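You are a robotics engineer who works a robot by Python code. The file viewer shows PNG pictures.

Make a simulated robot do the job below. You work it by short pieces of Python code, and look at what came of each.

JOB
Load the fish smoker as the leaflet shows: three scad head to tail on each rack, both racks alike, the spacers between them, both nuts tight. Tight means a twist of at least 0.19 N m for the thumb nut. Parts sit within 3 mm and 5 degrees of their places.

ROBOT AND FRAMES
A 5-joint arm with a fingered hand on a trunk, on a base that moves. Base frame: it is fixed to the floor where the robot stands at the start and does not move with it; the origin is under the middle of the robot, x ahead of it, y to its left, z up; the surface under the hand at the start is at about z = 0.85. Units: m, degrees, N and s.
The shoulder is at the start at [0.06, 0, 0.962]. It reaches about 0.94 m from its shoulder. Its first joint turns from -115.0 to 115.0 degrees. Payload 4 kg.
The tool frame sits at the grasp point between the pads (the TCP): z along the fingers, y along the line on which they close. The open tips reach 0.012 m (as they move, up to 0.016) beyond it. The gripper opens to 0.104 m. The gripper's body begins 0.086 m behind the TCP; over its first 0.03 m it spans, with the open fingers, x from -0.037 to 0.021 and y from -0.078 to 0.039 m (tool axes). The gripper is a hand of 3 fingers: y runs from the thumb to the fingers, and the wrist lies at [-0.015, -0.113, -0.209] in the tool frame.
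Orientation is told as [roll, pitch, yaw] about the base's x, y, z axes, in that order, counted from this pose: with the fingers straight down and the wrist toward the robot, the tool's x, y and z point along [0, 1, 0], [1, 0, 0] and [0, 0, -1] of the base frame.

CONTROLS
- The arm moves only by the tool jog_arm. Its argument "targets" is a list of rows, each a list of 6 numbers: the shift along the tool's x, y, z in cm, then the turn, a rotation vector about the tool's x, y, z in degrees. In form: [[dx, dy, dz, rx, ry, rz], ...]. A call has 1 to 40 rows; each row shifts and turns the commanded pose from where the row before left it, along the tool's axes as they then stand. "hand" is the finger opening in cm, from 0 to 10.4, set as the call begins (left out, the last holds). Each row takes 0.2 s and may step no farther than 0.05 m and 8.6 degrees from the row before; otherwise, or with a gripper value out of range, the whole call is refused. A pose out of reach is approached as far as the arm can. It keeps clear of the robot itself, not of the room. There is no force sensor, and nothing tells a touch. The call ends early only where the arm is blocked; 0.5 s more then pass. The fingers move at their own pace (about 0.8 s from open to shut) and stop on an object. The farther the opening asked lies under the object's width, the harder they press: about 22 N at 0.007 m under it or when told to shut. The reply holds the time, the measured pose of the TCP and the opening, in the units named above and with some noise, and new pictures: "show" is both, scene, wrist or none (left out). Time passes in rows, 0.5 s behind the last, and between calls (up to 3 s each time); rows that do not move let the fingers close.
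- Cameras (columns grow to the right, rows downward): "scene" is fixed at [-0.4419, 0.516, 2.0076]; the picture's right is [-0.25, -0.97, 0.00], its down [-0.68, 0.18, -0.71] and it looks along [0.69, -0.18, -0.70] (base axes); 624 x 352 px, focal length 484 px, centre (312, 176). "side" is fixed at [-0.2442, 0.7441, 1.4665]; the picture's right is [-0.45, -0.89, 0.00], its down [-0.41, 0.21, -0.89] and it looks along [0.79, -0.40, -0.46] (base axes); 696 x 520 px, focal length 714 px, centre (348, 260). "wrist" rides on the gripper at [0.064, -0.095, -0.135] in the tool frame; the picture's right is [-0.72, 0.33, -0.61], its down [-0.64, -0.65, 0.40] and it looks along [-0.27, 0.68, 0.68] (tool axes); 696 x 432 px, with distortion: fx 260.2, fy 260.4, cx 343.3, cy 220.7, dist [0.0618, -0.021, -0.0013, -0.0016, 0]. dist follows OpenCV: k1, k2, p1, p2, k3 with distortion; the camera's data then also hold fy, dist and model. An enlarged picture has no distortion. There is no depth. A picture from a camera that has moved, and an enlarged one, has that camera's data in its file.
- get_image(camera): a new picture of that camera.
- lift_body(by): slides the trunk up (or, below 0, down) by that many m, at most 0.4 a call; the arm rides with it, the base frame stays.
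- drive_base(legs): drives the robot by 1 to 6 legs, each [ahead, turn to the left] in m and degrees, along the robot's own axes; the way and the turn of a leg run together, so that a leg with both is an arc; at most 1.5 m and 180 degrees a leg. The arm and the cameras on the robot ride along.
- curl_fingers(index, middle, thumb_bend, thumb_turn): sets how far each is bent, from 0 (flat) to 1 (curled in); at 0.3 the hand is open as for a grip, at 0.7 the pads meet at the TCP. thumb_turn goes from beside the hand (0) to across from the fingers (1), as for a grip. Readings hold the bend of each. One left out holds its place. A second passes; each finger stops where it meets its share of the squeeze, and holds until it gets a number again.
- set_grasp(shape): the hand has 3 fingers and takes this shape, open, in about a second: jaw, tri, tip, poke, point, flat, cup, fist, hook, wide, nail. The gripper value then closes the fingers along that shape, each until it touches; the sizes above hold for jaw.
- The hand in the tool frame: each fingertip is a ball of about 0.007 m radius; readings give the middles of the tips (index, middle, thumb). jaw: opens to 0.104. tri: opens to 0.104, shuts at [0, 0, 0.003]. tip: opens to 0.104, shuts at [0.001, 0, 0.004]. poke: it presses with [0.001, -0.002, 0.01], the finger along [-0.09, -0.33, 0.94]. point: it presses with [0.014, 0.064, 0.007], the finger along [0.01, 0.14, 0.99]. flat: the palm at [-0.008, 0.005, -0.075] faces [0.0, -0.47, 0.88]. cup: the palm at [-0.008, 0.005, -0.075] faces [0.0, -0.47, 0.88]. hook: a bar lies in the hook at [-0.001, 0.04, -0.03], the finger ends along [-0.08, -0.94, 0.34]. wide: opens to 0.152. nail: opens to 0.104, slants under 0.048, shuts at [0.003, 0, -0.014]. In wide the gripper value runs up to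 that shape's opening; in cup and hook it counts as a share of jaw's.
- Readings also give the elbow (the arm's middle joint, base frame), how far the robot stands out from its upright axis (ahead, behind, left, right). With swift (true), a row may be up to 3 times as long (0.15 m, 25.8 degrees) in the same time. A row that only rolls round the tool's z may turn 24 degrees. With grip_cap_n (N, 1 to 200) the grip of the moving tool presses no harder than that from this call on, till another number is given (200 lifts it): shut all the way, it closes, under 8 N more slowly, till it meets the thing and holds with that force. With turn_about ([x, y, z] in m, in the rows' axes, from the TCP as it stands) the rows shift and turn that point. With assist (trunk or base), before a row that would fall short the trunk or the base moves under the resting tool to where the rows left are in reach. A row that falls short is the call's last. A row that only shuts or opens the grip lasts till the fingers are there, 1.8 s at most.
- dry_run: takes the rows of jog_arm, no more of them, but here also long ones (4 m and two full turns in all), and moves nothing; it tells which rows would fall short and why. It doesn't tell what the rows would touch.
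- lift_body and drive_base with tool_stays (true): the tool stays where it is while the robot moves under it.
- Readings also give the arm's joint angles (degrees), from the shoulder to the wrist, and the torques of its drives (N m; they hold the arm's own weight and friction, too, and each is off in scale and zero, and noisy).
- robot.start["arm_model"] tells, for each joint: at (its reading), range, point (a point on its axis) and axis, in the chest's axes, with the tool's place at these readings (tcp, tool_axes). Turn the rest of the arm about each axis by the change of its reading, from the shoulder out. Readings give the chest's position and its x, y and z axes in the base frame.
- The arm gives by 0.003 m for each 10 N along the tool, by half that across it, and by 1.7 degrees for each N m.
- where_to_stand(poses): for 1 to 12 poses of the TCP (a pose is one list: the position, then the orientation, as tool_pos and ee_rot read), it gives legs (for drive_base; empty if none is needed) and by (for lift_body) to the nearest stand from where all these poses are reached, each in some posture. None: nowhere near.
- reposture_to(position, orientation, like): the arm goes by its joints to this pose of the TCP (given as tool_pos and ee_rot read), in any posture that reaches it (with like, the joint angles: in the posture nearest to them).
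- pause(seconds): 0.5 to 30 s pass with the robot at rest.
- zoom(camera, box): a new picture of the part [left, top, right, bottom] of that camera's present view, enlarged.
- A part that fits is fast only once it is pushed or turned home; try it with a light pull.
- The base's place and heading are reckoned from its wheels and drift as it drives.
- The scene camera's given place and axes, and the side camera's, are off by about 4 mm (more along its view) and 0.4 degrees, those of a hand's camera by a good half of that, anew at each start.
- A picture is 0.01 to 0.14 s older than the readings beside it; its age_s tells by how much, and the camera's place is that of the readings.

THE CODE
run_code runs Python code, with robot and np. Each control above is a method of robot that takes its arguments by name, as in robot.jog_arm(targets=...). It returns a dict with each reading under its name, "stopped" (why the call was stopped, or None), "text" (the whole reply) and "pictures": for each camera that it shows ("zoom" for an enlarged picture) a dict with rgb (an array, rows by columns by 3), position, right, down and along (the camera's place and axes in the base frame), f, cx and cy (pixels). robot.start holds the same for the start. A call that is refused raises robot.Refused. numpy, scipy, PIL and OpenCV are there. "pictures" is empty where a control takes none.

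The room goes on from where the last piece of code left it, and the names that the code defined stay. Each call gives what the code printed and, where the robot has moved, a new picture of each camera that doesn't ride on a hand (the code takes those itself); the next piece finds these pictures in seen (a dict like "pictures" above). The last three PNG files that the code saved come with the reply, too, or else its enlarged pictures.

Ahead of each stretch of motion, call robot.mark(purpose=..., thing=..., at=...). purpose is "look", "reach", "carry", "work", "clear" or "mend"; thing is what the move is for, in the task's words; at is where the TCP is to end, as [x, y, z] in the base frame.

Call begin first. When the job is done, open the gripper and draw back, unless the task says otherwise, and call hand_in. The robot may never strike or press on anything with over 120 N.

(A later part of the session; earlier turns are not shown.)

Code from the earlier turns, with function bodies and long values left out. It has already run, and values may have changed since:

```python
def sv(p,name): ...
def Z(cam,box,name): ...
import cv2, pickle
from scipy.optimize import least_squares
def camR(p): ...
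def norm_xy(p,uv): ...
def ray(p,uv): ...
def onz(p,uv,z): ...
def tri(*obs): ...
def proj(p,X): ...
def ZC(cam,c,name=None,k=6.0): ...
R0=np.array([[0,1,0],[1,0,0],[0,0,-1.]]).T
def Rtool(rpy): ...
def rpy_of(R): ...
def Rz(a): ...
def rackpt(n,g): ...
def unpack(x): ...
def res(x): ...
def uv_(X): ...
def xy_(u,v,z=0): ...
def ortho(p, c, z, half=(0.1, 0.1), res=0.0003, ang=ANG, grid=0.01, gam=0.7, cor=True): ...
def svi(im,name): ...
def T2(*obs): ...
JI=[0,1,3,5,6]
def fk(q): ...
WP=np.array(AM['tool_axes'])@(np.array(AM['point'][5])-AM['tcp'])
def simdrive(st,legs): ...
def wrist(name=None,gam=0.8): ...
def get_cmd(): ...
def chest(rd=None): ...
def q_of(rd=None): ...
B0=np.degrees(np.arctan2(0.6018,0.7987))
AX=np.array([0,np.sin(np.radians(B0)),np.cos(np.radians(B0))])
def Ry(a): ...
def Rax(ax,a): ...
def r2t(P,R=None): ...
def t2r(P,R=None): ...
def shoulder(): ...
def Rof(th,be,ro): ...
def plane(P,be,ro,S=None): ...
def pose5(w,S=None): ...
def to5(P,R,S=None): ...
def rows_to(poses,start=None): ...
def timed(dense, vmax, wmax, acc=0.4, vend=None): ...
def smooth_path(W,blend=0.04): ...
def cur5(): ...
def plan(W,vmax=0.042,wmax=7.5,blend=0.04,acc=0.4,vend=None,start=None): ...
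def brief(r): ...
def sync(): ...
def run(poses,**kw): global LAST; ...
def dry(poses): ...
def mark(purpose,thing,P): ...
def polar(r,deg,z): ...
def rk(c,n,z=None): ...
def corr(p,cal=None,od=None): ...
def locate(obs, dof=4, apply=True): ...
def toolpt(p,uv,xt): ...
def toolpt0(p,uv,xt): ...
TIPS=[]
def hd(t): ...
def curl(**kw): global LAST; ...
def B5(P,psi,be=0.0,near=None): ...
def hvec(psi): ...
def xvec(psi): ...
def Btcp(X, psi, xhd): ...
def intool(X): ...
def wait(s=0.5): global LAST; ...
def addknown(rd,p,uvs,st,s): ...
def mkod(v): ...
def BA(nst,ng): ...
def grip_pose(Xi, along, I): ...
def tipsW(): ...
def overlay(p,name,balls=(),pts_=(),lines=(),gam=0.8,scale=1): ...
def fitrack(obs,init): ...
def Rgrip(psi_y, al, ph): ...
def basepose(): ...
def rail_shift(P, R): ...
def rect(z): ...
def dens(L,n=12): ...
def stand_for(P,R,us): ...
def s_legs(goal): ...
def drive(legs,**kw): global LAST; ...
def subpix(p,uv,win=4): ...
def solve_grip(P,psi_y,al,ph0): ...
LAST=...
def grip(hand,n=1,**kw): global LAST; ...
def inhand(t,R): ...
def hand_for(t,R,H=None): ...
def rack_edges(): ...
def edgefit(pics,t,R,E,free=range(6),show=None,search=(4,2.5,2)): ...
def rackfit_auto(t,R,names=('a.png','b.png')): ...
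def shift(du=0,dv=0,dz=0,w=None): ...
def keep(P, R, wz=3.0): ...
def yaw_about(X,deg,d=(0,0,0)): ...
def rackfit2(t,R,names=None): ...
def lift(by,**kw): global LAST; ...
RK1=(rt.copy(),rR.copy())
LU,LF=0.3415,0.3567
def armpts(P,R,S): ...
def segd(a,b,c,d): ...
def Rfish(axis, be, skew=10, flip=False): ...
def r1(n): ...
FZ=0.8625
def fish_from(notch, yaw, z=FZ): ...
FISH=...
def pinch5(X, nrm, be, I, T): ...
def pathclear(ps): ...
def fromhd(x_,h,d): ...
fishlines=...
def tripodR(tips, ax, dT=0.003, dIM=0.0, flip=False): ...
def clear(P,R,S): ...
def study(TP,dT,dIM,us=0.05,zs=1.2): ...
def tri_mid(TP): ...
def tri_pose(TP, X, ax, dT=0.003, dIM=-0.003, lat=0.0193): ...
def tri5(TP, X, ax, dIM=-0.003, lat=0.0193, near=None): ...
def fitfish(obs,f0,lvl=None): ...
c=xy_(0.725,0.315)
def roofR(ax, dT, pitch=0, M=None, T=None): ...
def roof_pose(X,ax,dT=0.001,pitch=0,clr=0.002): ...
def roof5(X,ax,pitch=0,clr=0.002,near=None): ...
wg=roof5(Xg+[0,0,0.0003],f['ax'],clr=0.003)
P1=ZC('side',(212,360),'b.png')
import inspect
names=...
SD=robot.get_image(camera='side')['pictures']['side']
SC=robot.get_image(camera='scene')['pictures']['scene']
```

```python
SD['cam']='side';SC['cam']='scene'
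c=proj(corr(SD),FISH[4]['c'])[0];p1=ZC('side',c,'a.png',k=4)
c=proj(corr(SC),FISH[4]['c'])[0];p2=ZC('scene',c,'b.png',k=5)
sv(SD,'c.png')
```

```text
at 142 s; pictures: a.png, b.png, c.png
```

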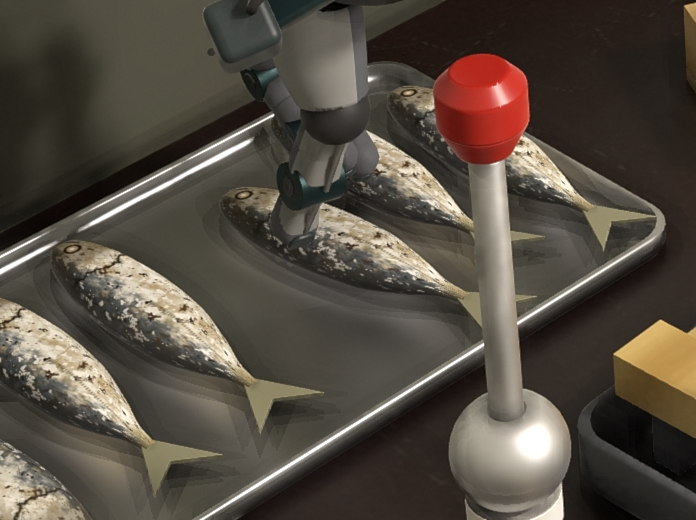

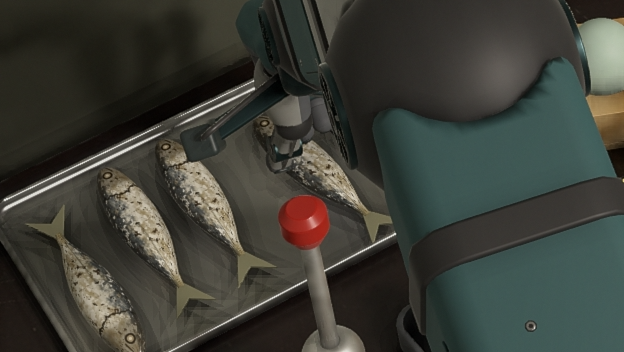

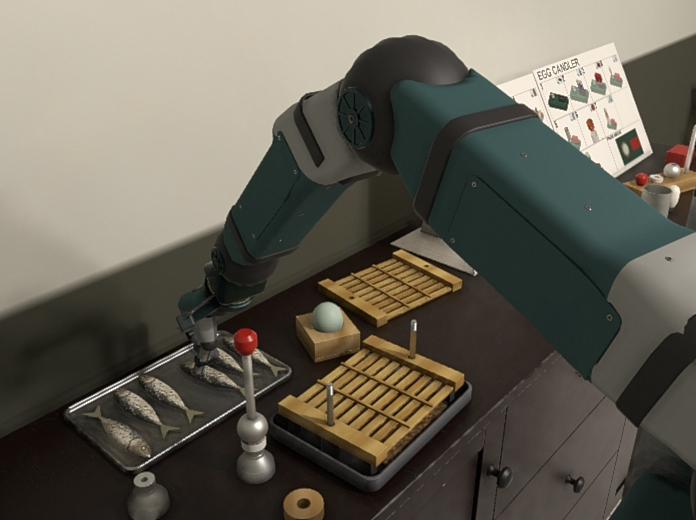

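```python
for t in TIPS[:-14]: print(t[0],t[1],(np.array(t[2])*1000).round(1).tolist())
c0=xy_(0.725,0.285,FZ)
pz=ZC('wrist',(315,310),None,k=1.8)
ia=ortho(pz,c0,FZ,half=(0.085,0.085),res=0.00025);ib=ortho(p1,c0,FZ,half=(0.085,0.085),res=0.00025)
svi(np.hstack([ia,ib]),'a.png');sv(pz,'b.png')
print(LU,LF,robot.start['arm_model'])
```

```text
{'index': 0.82, 'middle': 0.76, 'thumb_bend': 0.45, 'thumb_turn': 0.97} [0.41, 0.39, 0.36, 0.97] [[11.1, 45.9, 0.9], [-12.7, 48.5, 0.2], [3.3, -53.5, 2.4]]
{'index': 0.73, 'middle': 1.0, 'thumb_bend': 0.7, 'thumb_turn': 0.55} [0.76, 0.88, 0.71, 0.85] [[5.6, -4.8, -4.2], [-10.4, -21.0, -33.1], [25.9, -10.6, 2.3]]
wait [0.73, 0.91, 0.7, 0.77] [[5.3, 0.1, -0.2], [-10.0, -18.4, -41.3], [35.2, -10.2, -0.3]]
{'index': 0.72, 'thumb_bend': 0.76, 'thumb_turn': 0.68} [0.72, 0.99, 0.77, 0.75] [[5.0, 2.1, 1.1], [-9.0, -8.5, -56.2], [37.2, 1.6, -6.6]]
{'thumb_bend': 0.75, 'thumb_turn': 0.55} [0.72, 1.0, 0.78, 0.71] [[5.0, 2.1, 1.1], [-10.1, -7.0, -57.7], [44.1, 0.1, -7.0]]
{'thumb_bend': 0.74, 'thumb_turn': 0.42} [0.72, 1.0, 0.79, 0.71] [[5.0, 2.1, 1.1], [-10.1, -7.0, -57.7], [46.0, -1.3, -8.3]]
{'thumb_bend': 0.74, 'thumb_turn': 0.9} [0.72, 1.0, 0.76, 0.81] [[5.3, 3.7, 1.6], [-10.1, -7.0, -57.7], [36.9, -5.2, -5.4]]
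wait [0.72, 1.0, 0.76, 0.81] [[6.8, 2.8, 0.9], [-10.1, -7.0, -57.7], [37.7, -5.3, -4.1]]
{'thumb_bend': 0.74, 'thumb_turn': 0.78} [0.71, 1.0, 0.7, 0.76] [[6.5, 5.9, 2.3], [-10.1, -7.0, -57.7], [39.2, -4.5, -2.9]]
{'thumb_bend': 0.72, 'thumb_turn': 0.45} [0.73, 1.0, 0.65, 0.79] [[7.0, 0.6, 1.4], [-10.1, -7.0, -57.7], [33.1, -9.6, -3.3]]
{'index': 0.75, 'middle': 1.0, 'thumb_bend': 0.64, 'thumb_turn': 0.5} [0.75, 0.79, 0.65, 0.86] [[5.7, -3.6, -2.4], [-9.9, -9.4, -14.8], [24.7, -16.9, 1.9]]
{'thumb_bend': 0.72, 'thumb_turn': 0.58} [0.75, 1.0, 0.76, 0.68] [[5.7, -3.6, -2.4], [-11.0, -6.6, -57.5], [48.6, -3.1, -8.0]]
{'thumb_bend': 0.715, 'thumb_turn': 0.71} [0.75, 1.0, 0.43, 0.74] [[4.8, -4.4, -3.6], [-11.0, -6.6, -57.5], [44.1, -10.1, -4.9]]
wait [0.76, 1.0, 0.43, 0.74] [[5.0, -5.7, -3.3], [-11.0, -6.6, -57.5], [44.9, -9.0, -4.6]]
{'thumb_bend': 0.72, 'thumb_turn': 0.55} [0.75, 1.0, 0.74, 0.75] [[4.3, -4.3, -2.6], [-11.0, -6.6, -57.5], [42.8, -6.1, -4.6]]
wait [0.75, 1.0, 0.74, 0.75] [[4.3, -4.3, -2.6], [-11.0, -6.6, -57.5], [42.8, -6.1, -4.6]]
{'thumb_bend': 0.73, 'thumb_turn': 0.8} [0.76, 1.0, 0.42, 0.8] [[5.4, -5.8, -4.7], [-11.0, -6.6, -57.5], [37.1, -11.2, -1.9]]
wait [0.76, 1.0, 0.42, 0.81] [[6.0, -7.0, -5.4], [-11.0, -6.6, -57.5], [37.1, -11.2, -1.9]]
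0.3415 0.3567 {'at': [-0.32, 28.92, 0.0, 38.43, 0.0, 75.65, 0.26], 'range': [[-112.0, 112.0], [-18.0, 155.0], [0.0, 0.0], [2.0, 147.0], [0.0, 0.0], [-115.0, 115.0], [-172.0, 172.0]], 'point': [[0.06, -0.0001, -0.0999], [0.06, -0.0001, 0.0001], [0.1092, 0.0002, 0.0892], [0.2568, 0.001, 0.279], [0.3471, 0.0015, 0.3572], [0.5697, 0.0028, 0.4501], [0.6118, 0.003, 0.3942]], 'axis': [[0.0, 0.0001, -1.0], [-0.0057, 1.0, 0.0001], [0.0, 0.0, 0.0], [-0.0057, 1.0, 0.0001], [0.0, 0.0, 0.0], [-0.0057, 1.0, 0.0001], [0.6019, 0.0035, -0.7986]], 'slides': [False, False, False, False, False, False, False], 'tcp': [0.6831, 0.0187, 0.2409], 'tool_axes': [[-0.002, 1.0, 0.0029], [1.0, 0.002, 0.0001], [0.0001, 0.0029, -1.0]]}
at 142 s; pictures: a.png, b.png
```

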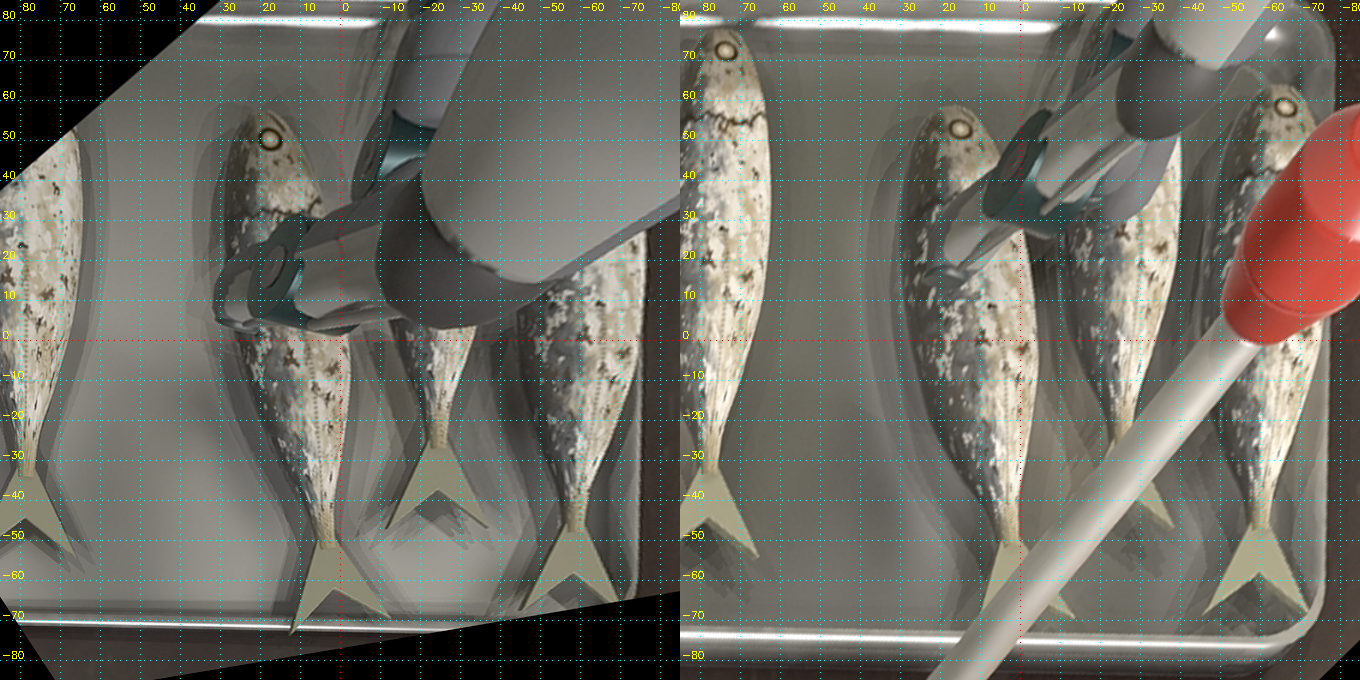

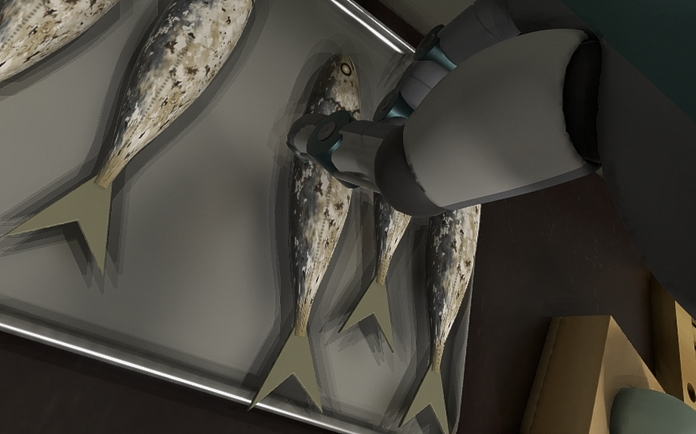

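```python
fo=FISH[4];fn=fish_from((-72.5,0.5),8.5)
P,R=pose5(wg)
for nm,t in (('M',[-0.011,0.0032,0.0001]),('T',[0.0248,-0.0086,0.0022]),('Tfree',[0.023,-0.0103,0.0015]),('Topen',[0.0352,-0.0139,-0.0001]),('I',[0.0047,-0.014,-0.0183])):
    X=P+R@np.array(t);print(nm,'old fish',((X-fo['c'])@Rz(fo['ax'])*1000).round(1),'now',((X-fn['c'])@Rz(fn['ax'])*1000).round(1),'fish5',((X-FISH[5]['c'])@Rz(FISH[5]['ax'])*1000).round(1))
T_=tipsW()
p1=ZC('side',proj(corr(SD),T_.mean(0))[0],None,k=6)
overlay(p1,'a.png',balls=T_,lines=fishlines(fn)+fishlines(FISH[5]),scale=1.5)
pz2=ZC('wrist',(325,255),None,k=3.5)
overlay(pz2,'b.png',balls=T_,lines=fishlines(fn)+fishlines(FISH[5]),scale=1.5,gam=0.6)
p2=ZC('scene',proj(corr(SC),T_.mean(0))[0],None,k=6)
overlay(p2,'c.png',balls=T_,lines=fishlines(fn)+fishlines(FISH[5]),scale=1.5,gam=0.7)
```

```text
M old fish [ 10.8 -22.7   0.4] now [ 13.7 -16.9   0.4] fish5 [-9.4 19.5  0.4]
T old fish [11.2 14.8 -3.6] now [14.  20.7 -3.6] fish5 [-14.6  56.7  -3.6]
Tfree old fish [ 9.  13.7 -2.8] now [11.8 19.5 -2.8] fish5 [-16.6  55.2  -2.8]
Topen old fish [ 9.5 26.4 -1.9] now [12.3 32.3 -1.9] fish5 [-17.9  68.   -1.9]
I old fish [-0.4 -1.4 17.8] now [ 2.4  4.4 17.8] fish5 [-23.6  38.9  17.8]
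at 142 s; pictures: a.png, b.png, c.png
```

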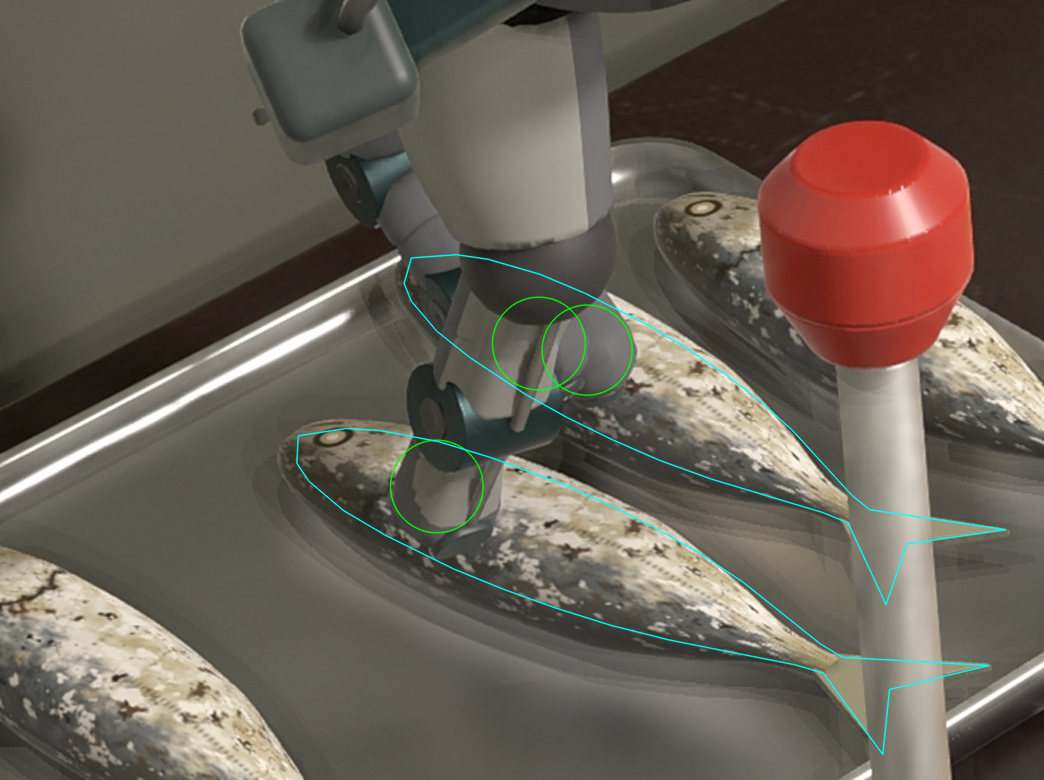

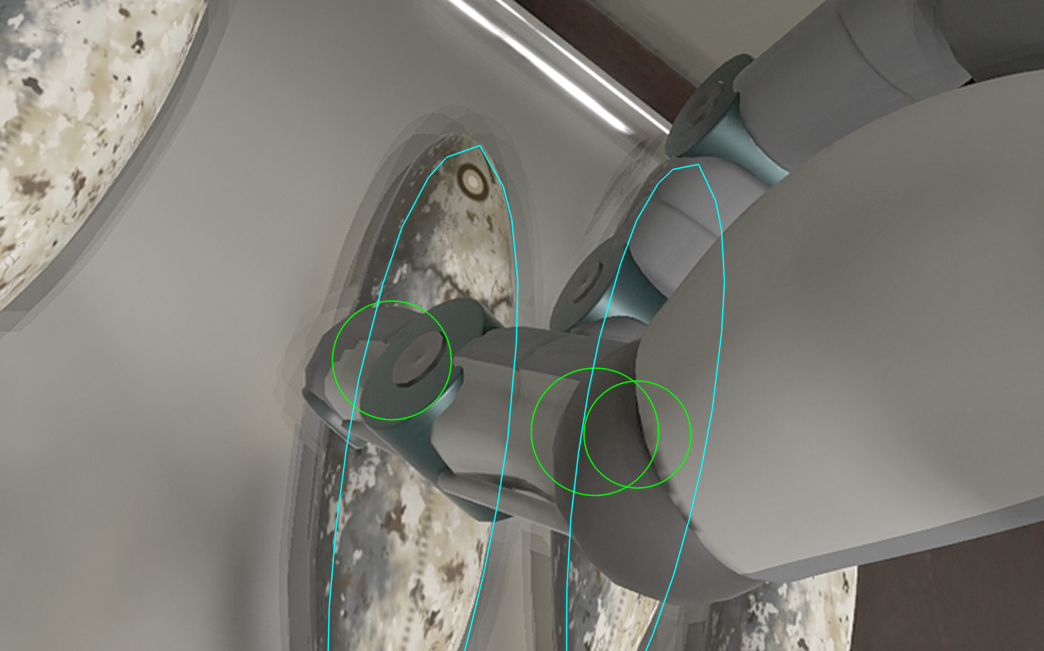

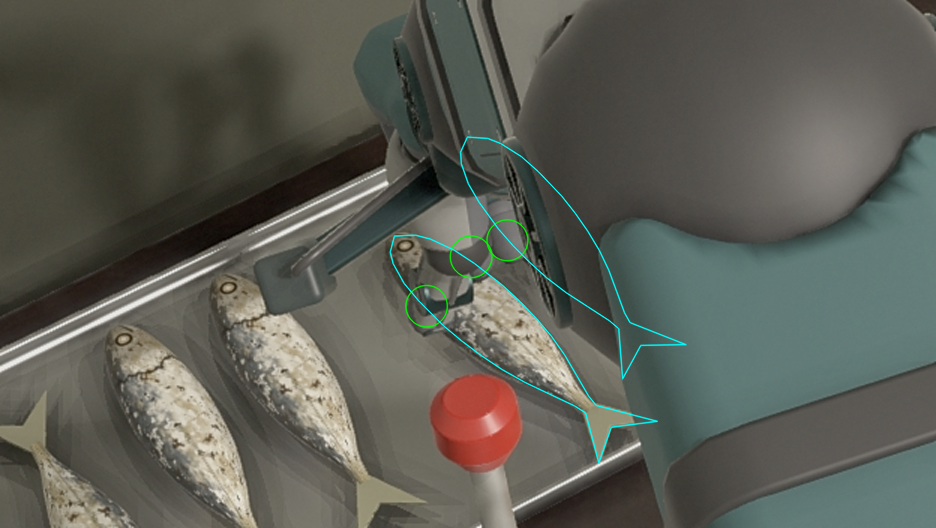

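```python
Pm,Rm=r2t(np.array(LAST['tool_pos']),Rtool(LAST['ee_rot']))
def tl(a,b):
    X,e=T2((p1,np.array(a)/1.5),(pz2,np.array(b)/1.5));return (1000*Rm.T@(X-Pm)).round(1),np.round(e,2)
print('disc +x face',tl((432,418),(420,358)))
print('nail corner',tl((432,548),(303,388)))
print('nail corner2',tl((490,522),(360,447)))
print('dark ball',tl((537,250),(645,480)))
svi((255*(cv2.resize(p1['rgb'][150:420,220:480],None,fx=3.2,fy=3.2,interpolation=cv2.INTER_CUBIC)/255.)**0.6).astype(np.uint8),'a.png')
pz3=ZC('wrist',(315,268),None,k=6)
svi((255*(cv2.resize(pz3['rgb'],None,fx=1.5,fy=1.5,interpolation=cv2.INTER_CUBIC)/255.)**0.5).astype(np.uint8),'b.png')
print(Rm.T@corr(SD)['along'])
```

```text
disc +x face (array([ 26.7, -21.5, -19.8]), array([0.1, 0.1]))
nail corner (array([ 28.9, -17.9,   5.7]), array([0.3, 0.3]))
nail corner2 (array([ 20.1, -20.4,   4. ]), array([0.2, 0.2]))
dark ball (array([ 14.8, -38.3, -52.9]), array([1.4, 1.4]))
[-0.5352  0.6811  0.4996]
at 142 s; pictures: a.png, b.png
```

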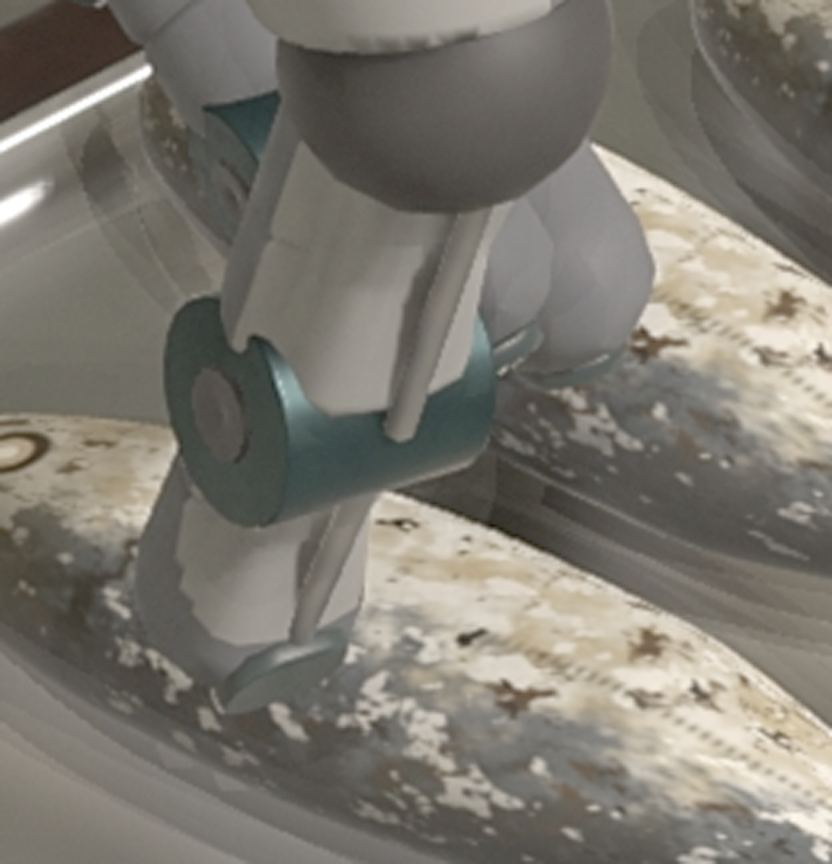

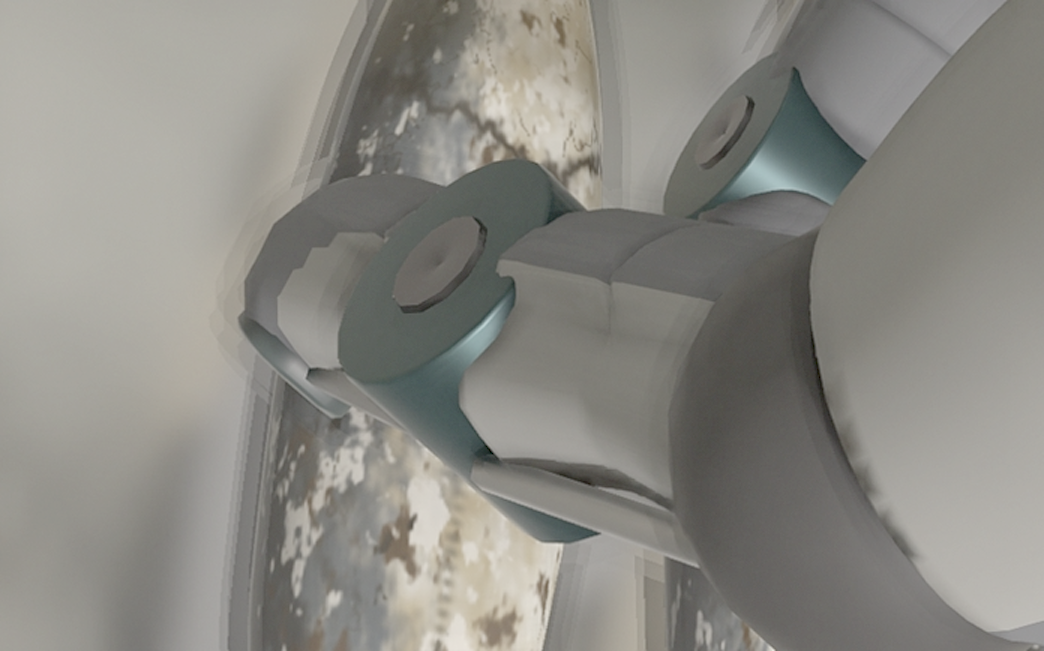

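```python
FISH[4]=fn;f=fn
mark('mend','scad 4',cur5())
curl(index=0.808,middle=0.70,thumb_bend=0.675,thumb_turn=0.75)
print(cur5())
```

```text
bend [0.8, 0.7, 0.68, 0.87] w 0.01 stopped None tips [[0.0054, -0.0112, -0.0138], [-0.011, 0.0072, 0.0042], [0.0241, -0.0137, 0.0026]]
   x,h,d [[5.4, -0.6, -17.8], [-11.0, 3.2, 7.7], [24.1, -12.5, -6.2]]
[ 0.5691  0.5453  0.8888 38.0162 -4.5156]
at 143 s; pictures: scene, side
```

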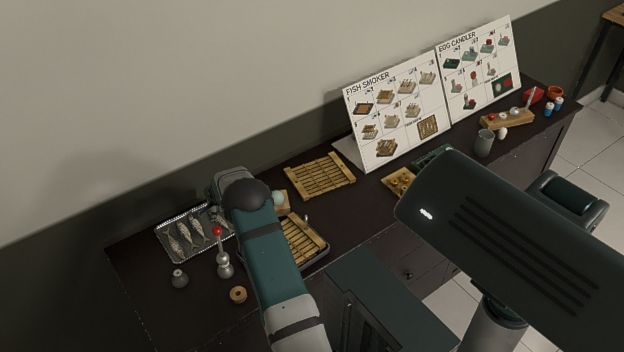

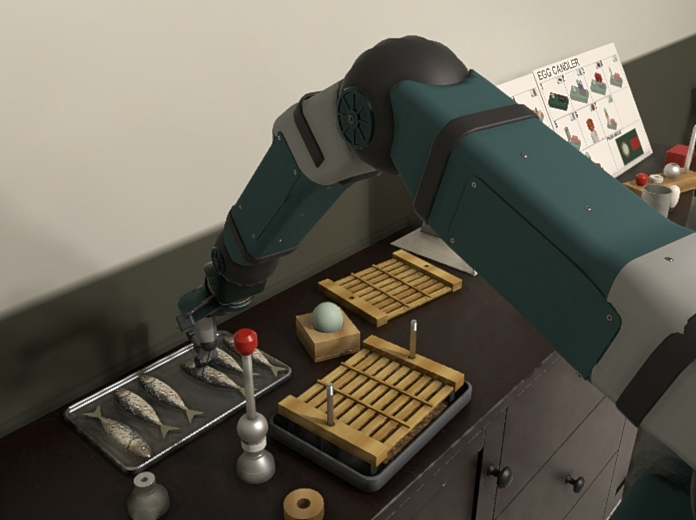

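```python
r=robot.get_image(camera='wrist');print(r['text'])
p=r['pictures']['wrist'];p['cam']='wrist';svi((255*(p['rgb']/255.)**0.7).astype(np.uint8),'w.png')
```

```text
taken
at 143 s; pictures: w.png
```

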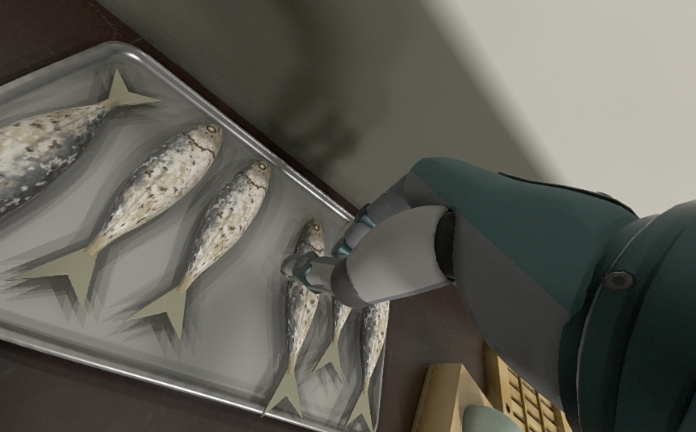

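```python
print(r.keys())
wait(0.5);print(LAST['fingertips'])
```

```text
dict_keys(['stopped', 'text', 'taken', 'pictures'])
t 143.5 bend [0.8, 0.7, 0.68, 0.86] x,h,d [[5.4, -0.6, -17.8], [-11.0, 3.2, 7.7], [25.0, -12.0, -7.0]]
[[0.0054, -0.0112, -0.0138], [-0.011, 0.0072, 0.0042], [0.025, -0.0138, 0.0016]]
at 144 s; pictures: scene, side
```

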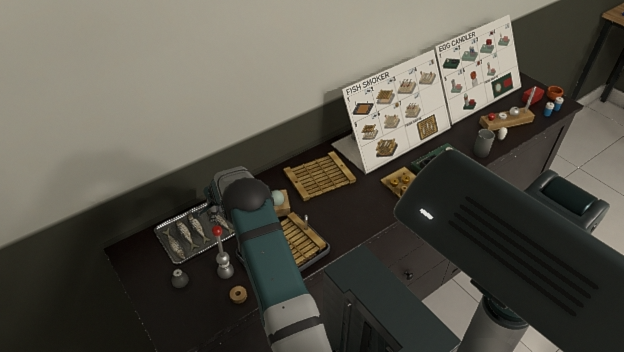

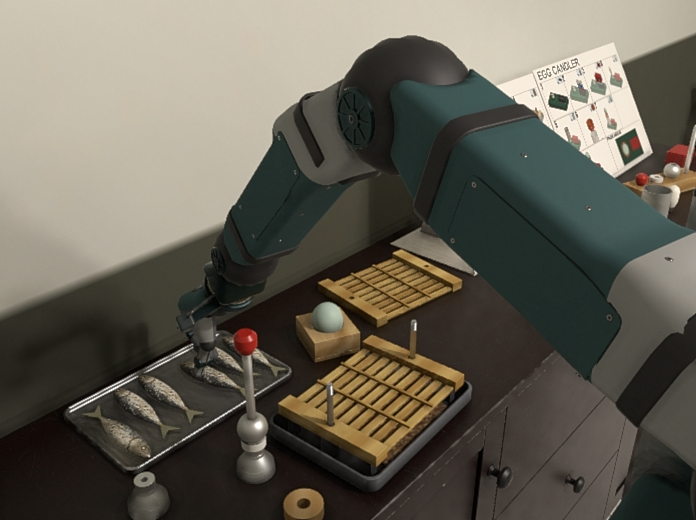

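```python
curl(thumb_bend=0.665,thumb_turn=0.745)
```

```text
bend [0.8, 0.7, 0.68, 0.85] w 0.0113 stopped None tips [[0.0054, -0.0112, -0.0138], [-0.011, 0.0072, 0.0042], [0.0257, -0.0156, 0.0028]]
   x,h,d [[5.4, -0.6, -17.8], [-11.0, 3.2, 7.7], [25.7, -14.1, -7.2]]
at 144 s; pictures: scene, side
```

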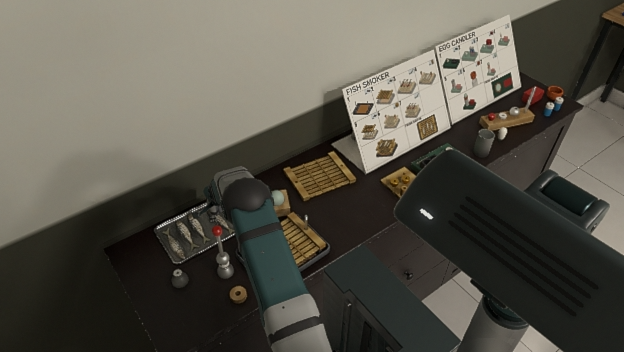

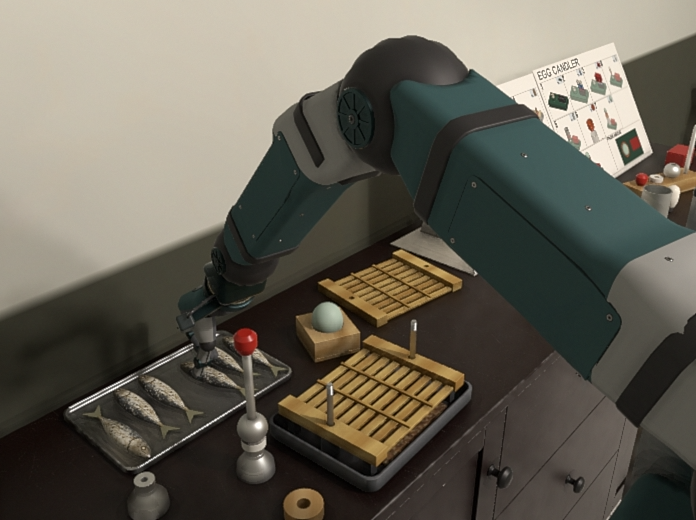

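```python
def fishhalf(s):  # half width, half thickness (mm) at s mm from the nose
    w=np.interp(s,[0,5,10,20,30,45,55,65,75,85,95,105,110],[0,11,16,21.5,24,25.5,25,23.5,21,17,11.5,6,4.5])/2;return w,w*19.6/25.5
def pinchpose(f,M,T,be,s=54,clr=0.3,zM=-0.8,skew=0,dT=None,I=None,near=None,show=True):
    # middle tip M on the right flank of the fish; closing line normal to the fish (skew) or thumb dT higher
    M=np.array(M)/1000;T=np.array(T)/1000;F=Rz(f['ax'])
    def ev(v):
        P,R=pose5(np.r_[v[:3],be,v[3]]);return [(P+R@k-f['c'])@F*1000 for k in (M,T)],P,R
    def g(v):
        (m,t),P,R=ev(v)
        return [(m[0]+t[0])/2-(65-s),m[1]+19.5+clr,m[2]-zM,(np.degrees(np.arctan2(t[0]-m[0],t[1]-m[1]))-skew) if dT is None else t[2]-m[2]-dT]
    ro0=(plane(f['c'],be,0)-f['ax']+20+180)%360-180 if near is None else near
    v=least_squares(g,np.r_[f['c'],ro0],x_scale=[1e-3,1e-3,1e-3,1]).x;(m,t),P,R=ev(v);w=np.r_[v[:3],be,v[3]]
    if show:
        msg='w %s M %s T %s skew %.1f'%(w.round(4),m.round(1),t.round(1),np.degrees(np.arctan2(t[0]-m[0],t[1]-m[1])))
        if I is not None:
            i=(P+R@np.array(I)/1000-f['c'])@F*1000;msg+=' I %s gap %.1f'%(i.round(1),i[2]-7-fishhalf(65-i[0])[1])
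        print(msg)
    return w
I_=[5.4,-11.2,-13.8]
for M_ in ([-11,7.2,4.2],[-10.8,5,2],[-10.7,3.3,0.5]):
    for be in (32,38): w=pinchpose(f,M_,[25,-10,1.8],be,I=I_)
```

```text
w [ 0.5659  0.5415  0.8668 32.      2.9173] M [ 11.  -19.8  -0.8] T [11.  19.9  4.1] skew -0.0 I [ 2.6  1.7 19.2] gap 3.0
w [ 0.5655  0.5415  0.8662 38.      3.6105] M [ 11.  -19.8  -0.8] T [11.  20.   2.7] skew -0.0 I [ 0.9  2.4 17.5] gap 1.4
w [ 0.5674  0.5414  0.8641 32.     -0.0321] M [ 11.  -19.8  -0.8] T [11.  19.   0.7] skew 0.0 I [ 3.6  0.8 16.3] gap 0.1
w [ 0.5672  0.5413  0.8636 38.      0.0894] M [ 11.  -19.8  -0.8] T [11.  19.  -0.8] skew 0.0 I [ 2.1  1.5 14.7] gap -1.4
w [ 0.5686  0.5413  0.8622 32.     -2.3929] M [ 11.  -19.8  -0.8] T [11.  18.3 -1.7] skew -0.0 I [ 4.4  0.2 14.4] gap -1.9
w [ 0.5685  0.5413  0.8618 38.     -2.6814] M [ 11.  -19.8  -0.8] T [11.  18.2 -3.4] skew 0.0 I [ 2.9  0.8 12.8] gap -3.4
at 144 s; pictures: none, as the robot has not moved
```

```python
wg=pinchpose(f,[-11,7.2,4.2],[25,-10,1.8],39,zM=-1.3,I=I_)
wa=wg+[0,0,0.018,0,0]
ps=plan([wa]);pathclear(ps)
mark('reach','scad 4',wg)
run(ps,grip_cap_n=200)
```

```text
w [ 0.5655  0.5415  0.8656 39.      3.7079] M [ 11.  -19.8  -1.3] T [11. 20.  2.] skew -0.0 I [ 0.7  2.6 16.7] gap 0.6
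clearance (0.038, 'wrist', 'pinhead', 'D', 0.592, 'q6', 9) max D 0.599 q6 9 12
t 145.5 stopped None | true [0.5654 0.542  0.8834] uv [0.728  0.2888] rpy [ 2.2 -1.7  5.2] | err mm [-0.1  0.5 -0.2] deg [-0.2  0.2  0.3]
   w 0.017 bend [0.8, 0.7, 0.66, 0.8] tips [[0.0038, -0.0121, -0.0147], [-0.011, 0.0072, 0.0042], [0.0316, -0.0161, 0.0002]] q [104.   62.   76.1   3.1   3.5] tq [ -0.15 -21.1   -5.4   -0.64   0.09] trunk [-0.714, 0.276]
at 146 s; pictures: scene, side
```

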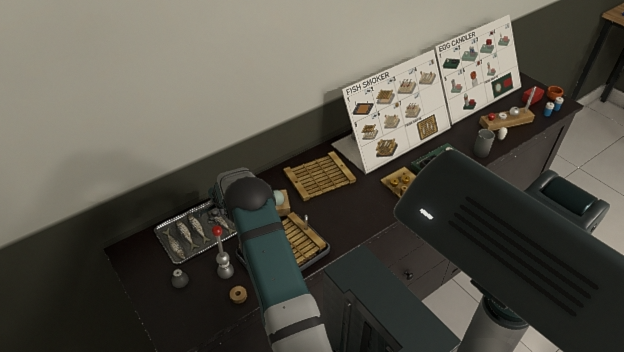

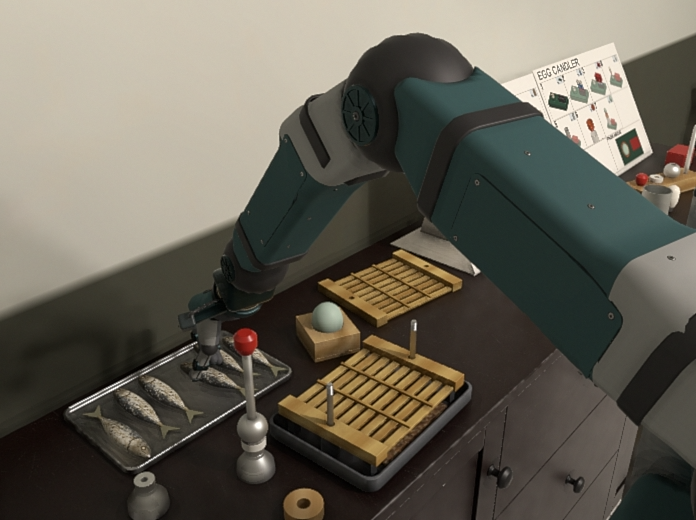

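```python
def infish(f): return ((tipsW()-f['c'])@Rz(f['ax'])*1000).round(1)
def look3(f=None,extra=(),k=6):
    T_=tipsW();L=(fishlines(f) if f else [])+list(extra)
    a=ZC('side',proj(corr(SD),T_.mean(0))[0],None,k=k);overlay(a,'a.png',balls=T_,lines=L,gam=0.7)
    b=ZC('wrist',(325,275),None,k=2.2);overlay(b,'b.png',balls=T_,lines=L,gam=0.65)
    return a,b
run(plan([wg],vmax=0.01));print(infish(f));a,b=look3(f)
```

```text
t 146.8 stopped None | true [0.5642 0.543  0.8661] uv [0.7272 0.2902] rpy [ 2.  -1.6  5.2] | err mm [-1.3  1.5  0.5] deg [-0.4  0.3  0.3]
   w 0.017 bend [0.8, 0.7, 0.66, 0.8] tips [[0.0038, -0.0121, -0.0147], [-0.011, 0.0072, 0.0042], [0.0316, -0.0161, 0.0002]] q [104.   64.2  75.1   1.9   3.4] tq [  0.14 -20.28  -5.41  -0.52   0.16] trunk [-0.714, 0.276]
[[ -1.2   3.4  18.1]
 [ 10.7 -17.9  -0.8]
 [  7.7  30.5   4.1]]
at 147 s; pictures: scene, side, a.png, b.png
```

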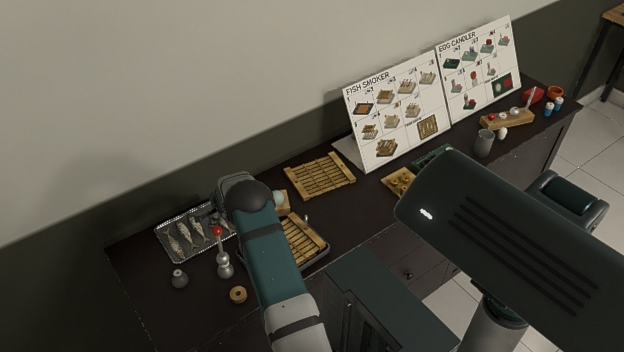

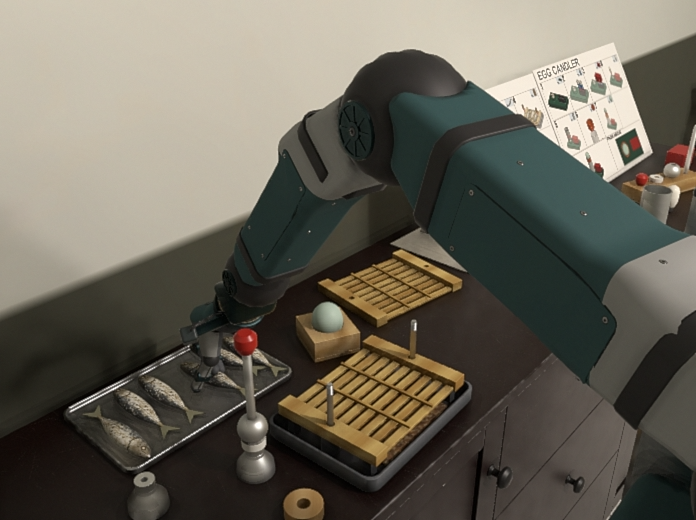

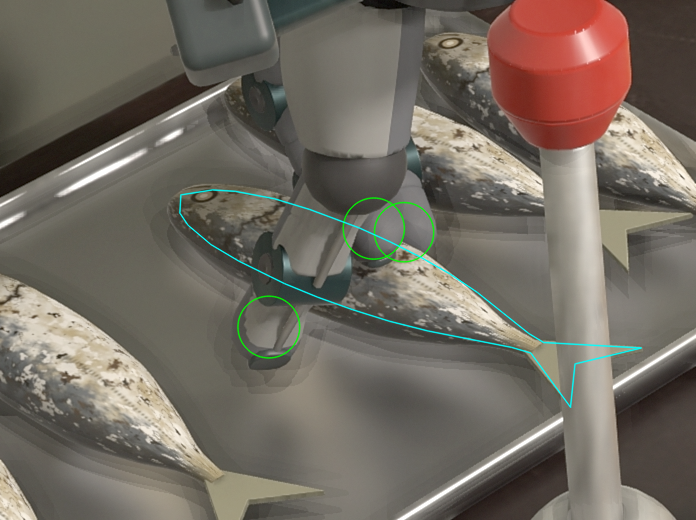

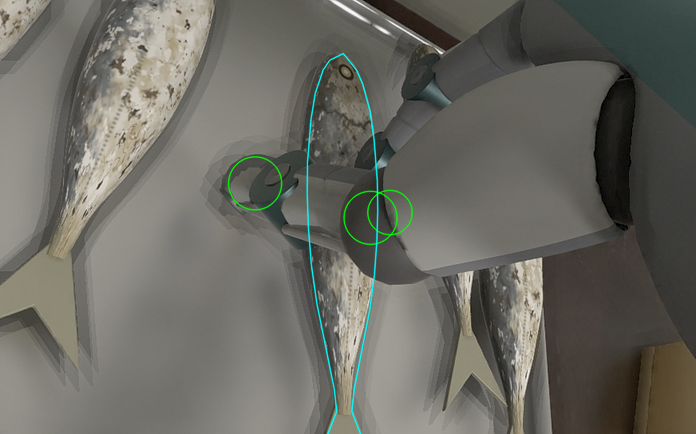

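```python
def sep():
    t=np.array(LAST['fingertips']);print('   sep',(1000*np.linalg.norm(t[2]-t[1])).round(1),'tips',(1000*t).round(1).tolist(),'tq',np.array(LAST['joint torques'])[JI])
curl(thumb_bend=0.722,thumb_turn=0.85);sep();print(infish(f));a,b=look3(f)
```

```text
bend [0.8, 0.71, 0.74, 0.88] w 0.0121 stopped None tips [[0.0041, -0.0111, -0.0139], [-0.0118, 0.0045, 0.0022], [0.0245, 0.0026, -0.0025]]
   x,h,d [[4.1, -0.5, -17.8], [-11.8, 2.3, 4.5], [24.5, 3.6, -0.4]]
   sep 36.7 tips [[4.1, -11.1, -13.9], [-11.8, 4.5, 2.2], [24.5, 2.6, -2.5]] tq [  0.21 -21.04  -5.59  -0.56   0.16]
[[ -0.    3.   16.8]
 [  7.9 -17.7   0.6]
 [ 21.5  15.7   6.5]]
at 148 s; pictures: scene, side, a.png, b.png
```

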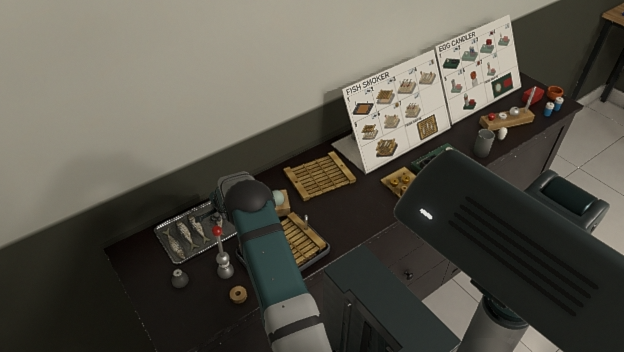

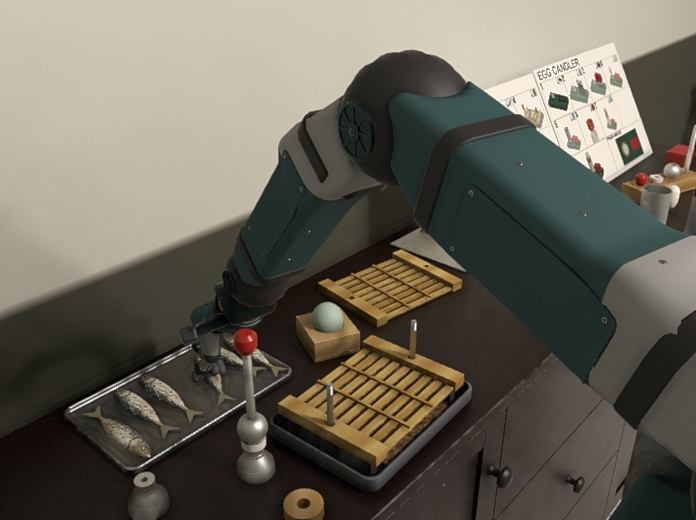

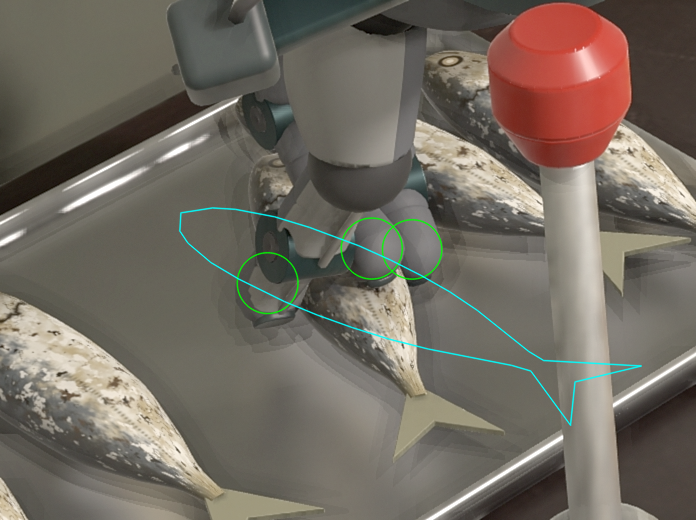

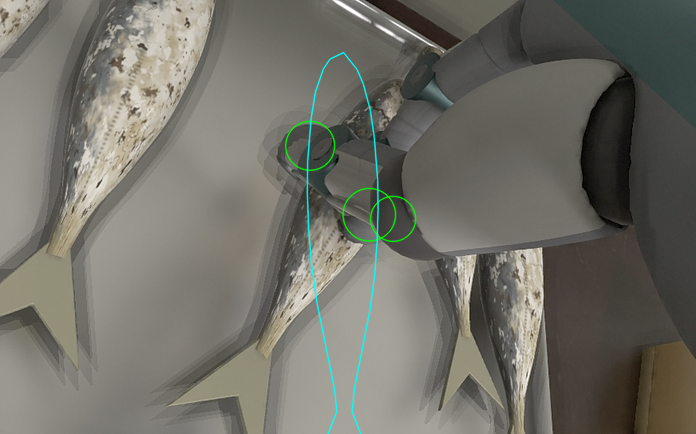

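```python
c0=xy_(0.725,0.285,FZ)
pz=ZC('wrist',(305,300),None,k=1.7)
p1=ZC('side',proj(corr(SD),c0)[0],None,k=4.5)
ia=ortho(pz,c0,FZ,half=(0.085,0.085),res=0.00025);ib=ortho(p1,c0,FZ,half=(0.085,0.085),res=0.00025)
svi(np.hstack([ia,ib]),'a.png');sv(pz,'b.png');sv(p1,'c.png')
print(((uv_(tipsW()[0])-uv_(c0))*1000).round(1),((uv_(tipsW()[1])-uv_(c0))*1000).round(1),((uv_(tipsW()[2])-uv_(c0))*1000).round(1))
```

```text
[-7.6 11.7 16.8] [ 3.3 -7.6  0.6] [11.9 27.5  6.5]
at 148 s; pictures: a.png, b.png, c.png
```

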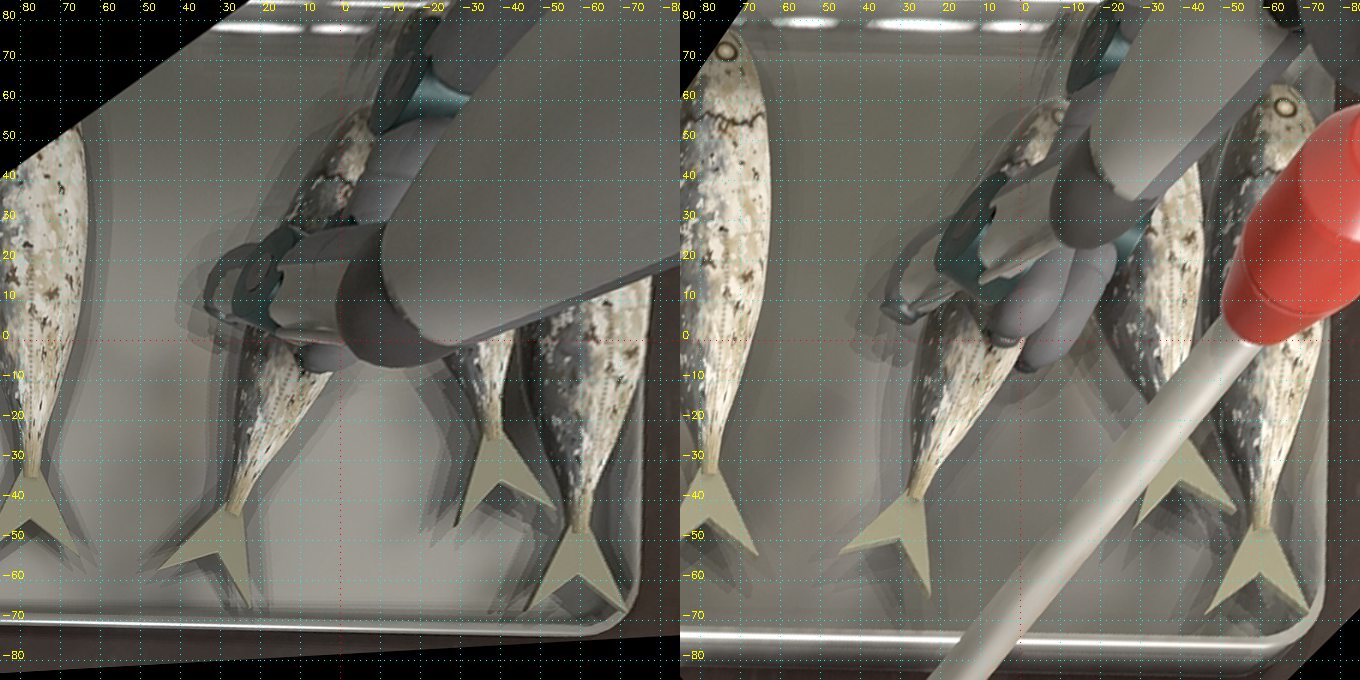

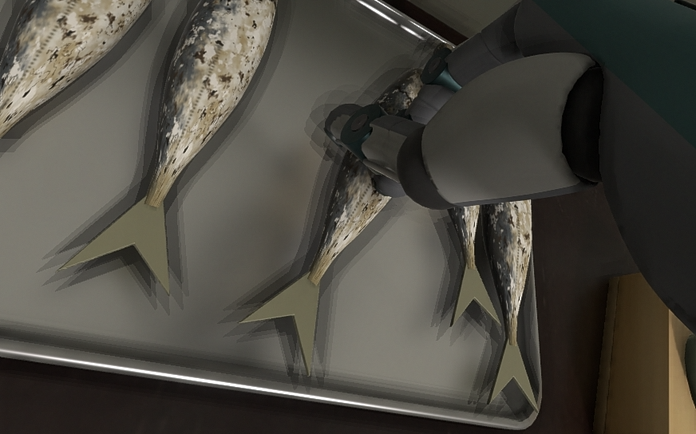

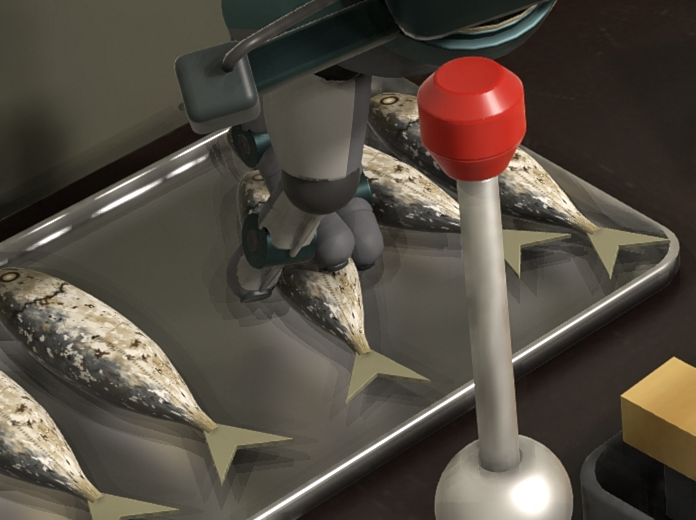

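```python
w=cur5();mark('carry','scad 4',w+[0,0,0.015,0,0])
run(plan([w+[0,0,0.015,0,0]],vmax=0.008));sep();a,b=look3(None,k=4.5)
b=ZC('wrist',(305,300),'b.png',k=1.7)
```

```text
t 149.2 stopped None | true [0.5667 0.5428 0.8813] uv [0.7295 0.2891] rpy [ 2.1 -1.9  5.2] | err mm [1.2 1.3 0.7] deg [-0.2  0.   0.3]
   w 0.007 bend [0.8, 0.69, 0.69, 0.91] tips [[0.0041, -0.0111, -0.0139], [-0.0102, 0.0065, 0.005], [0.02, -0.008, 0.0018]] q [104.   62.3  75.9   2.9   3.4] tq [  0.27 -20.27  -6.04  -0.57   0.08] trunk [-0.714, 0.276]
   sep 33.7 tips [[4.1, -11.1, -13.9], [-10.2, 6.5, 5.0], [20.0, -8.0, 1.8]] tq [  0.27 -20.27  -6.04  -0.57   0.08]
at 149 s; pictures: scene, side, a.png, b.png
```

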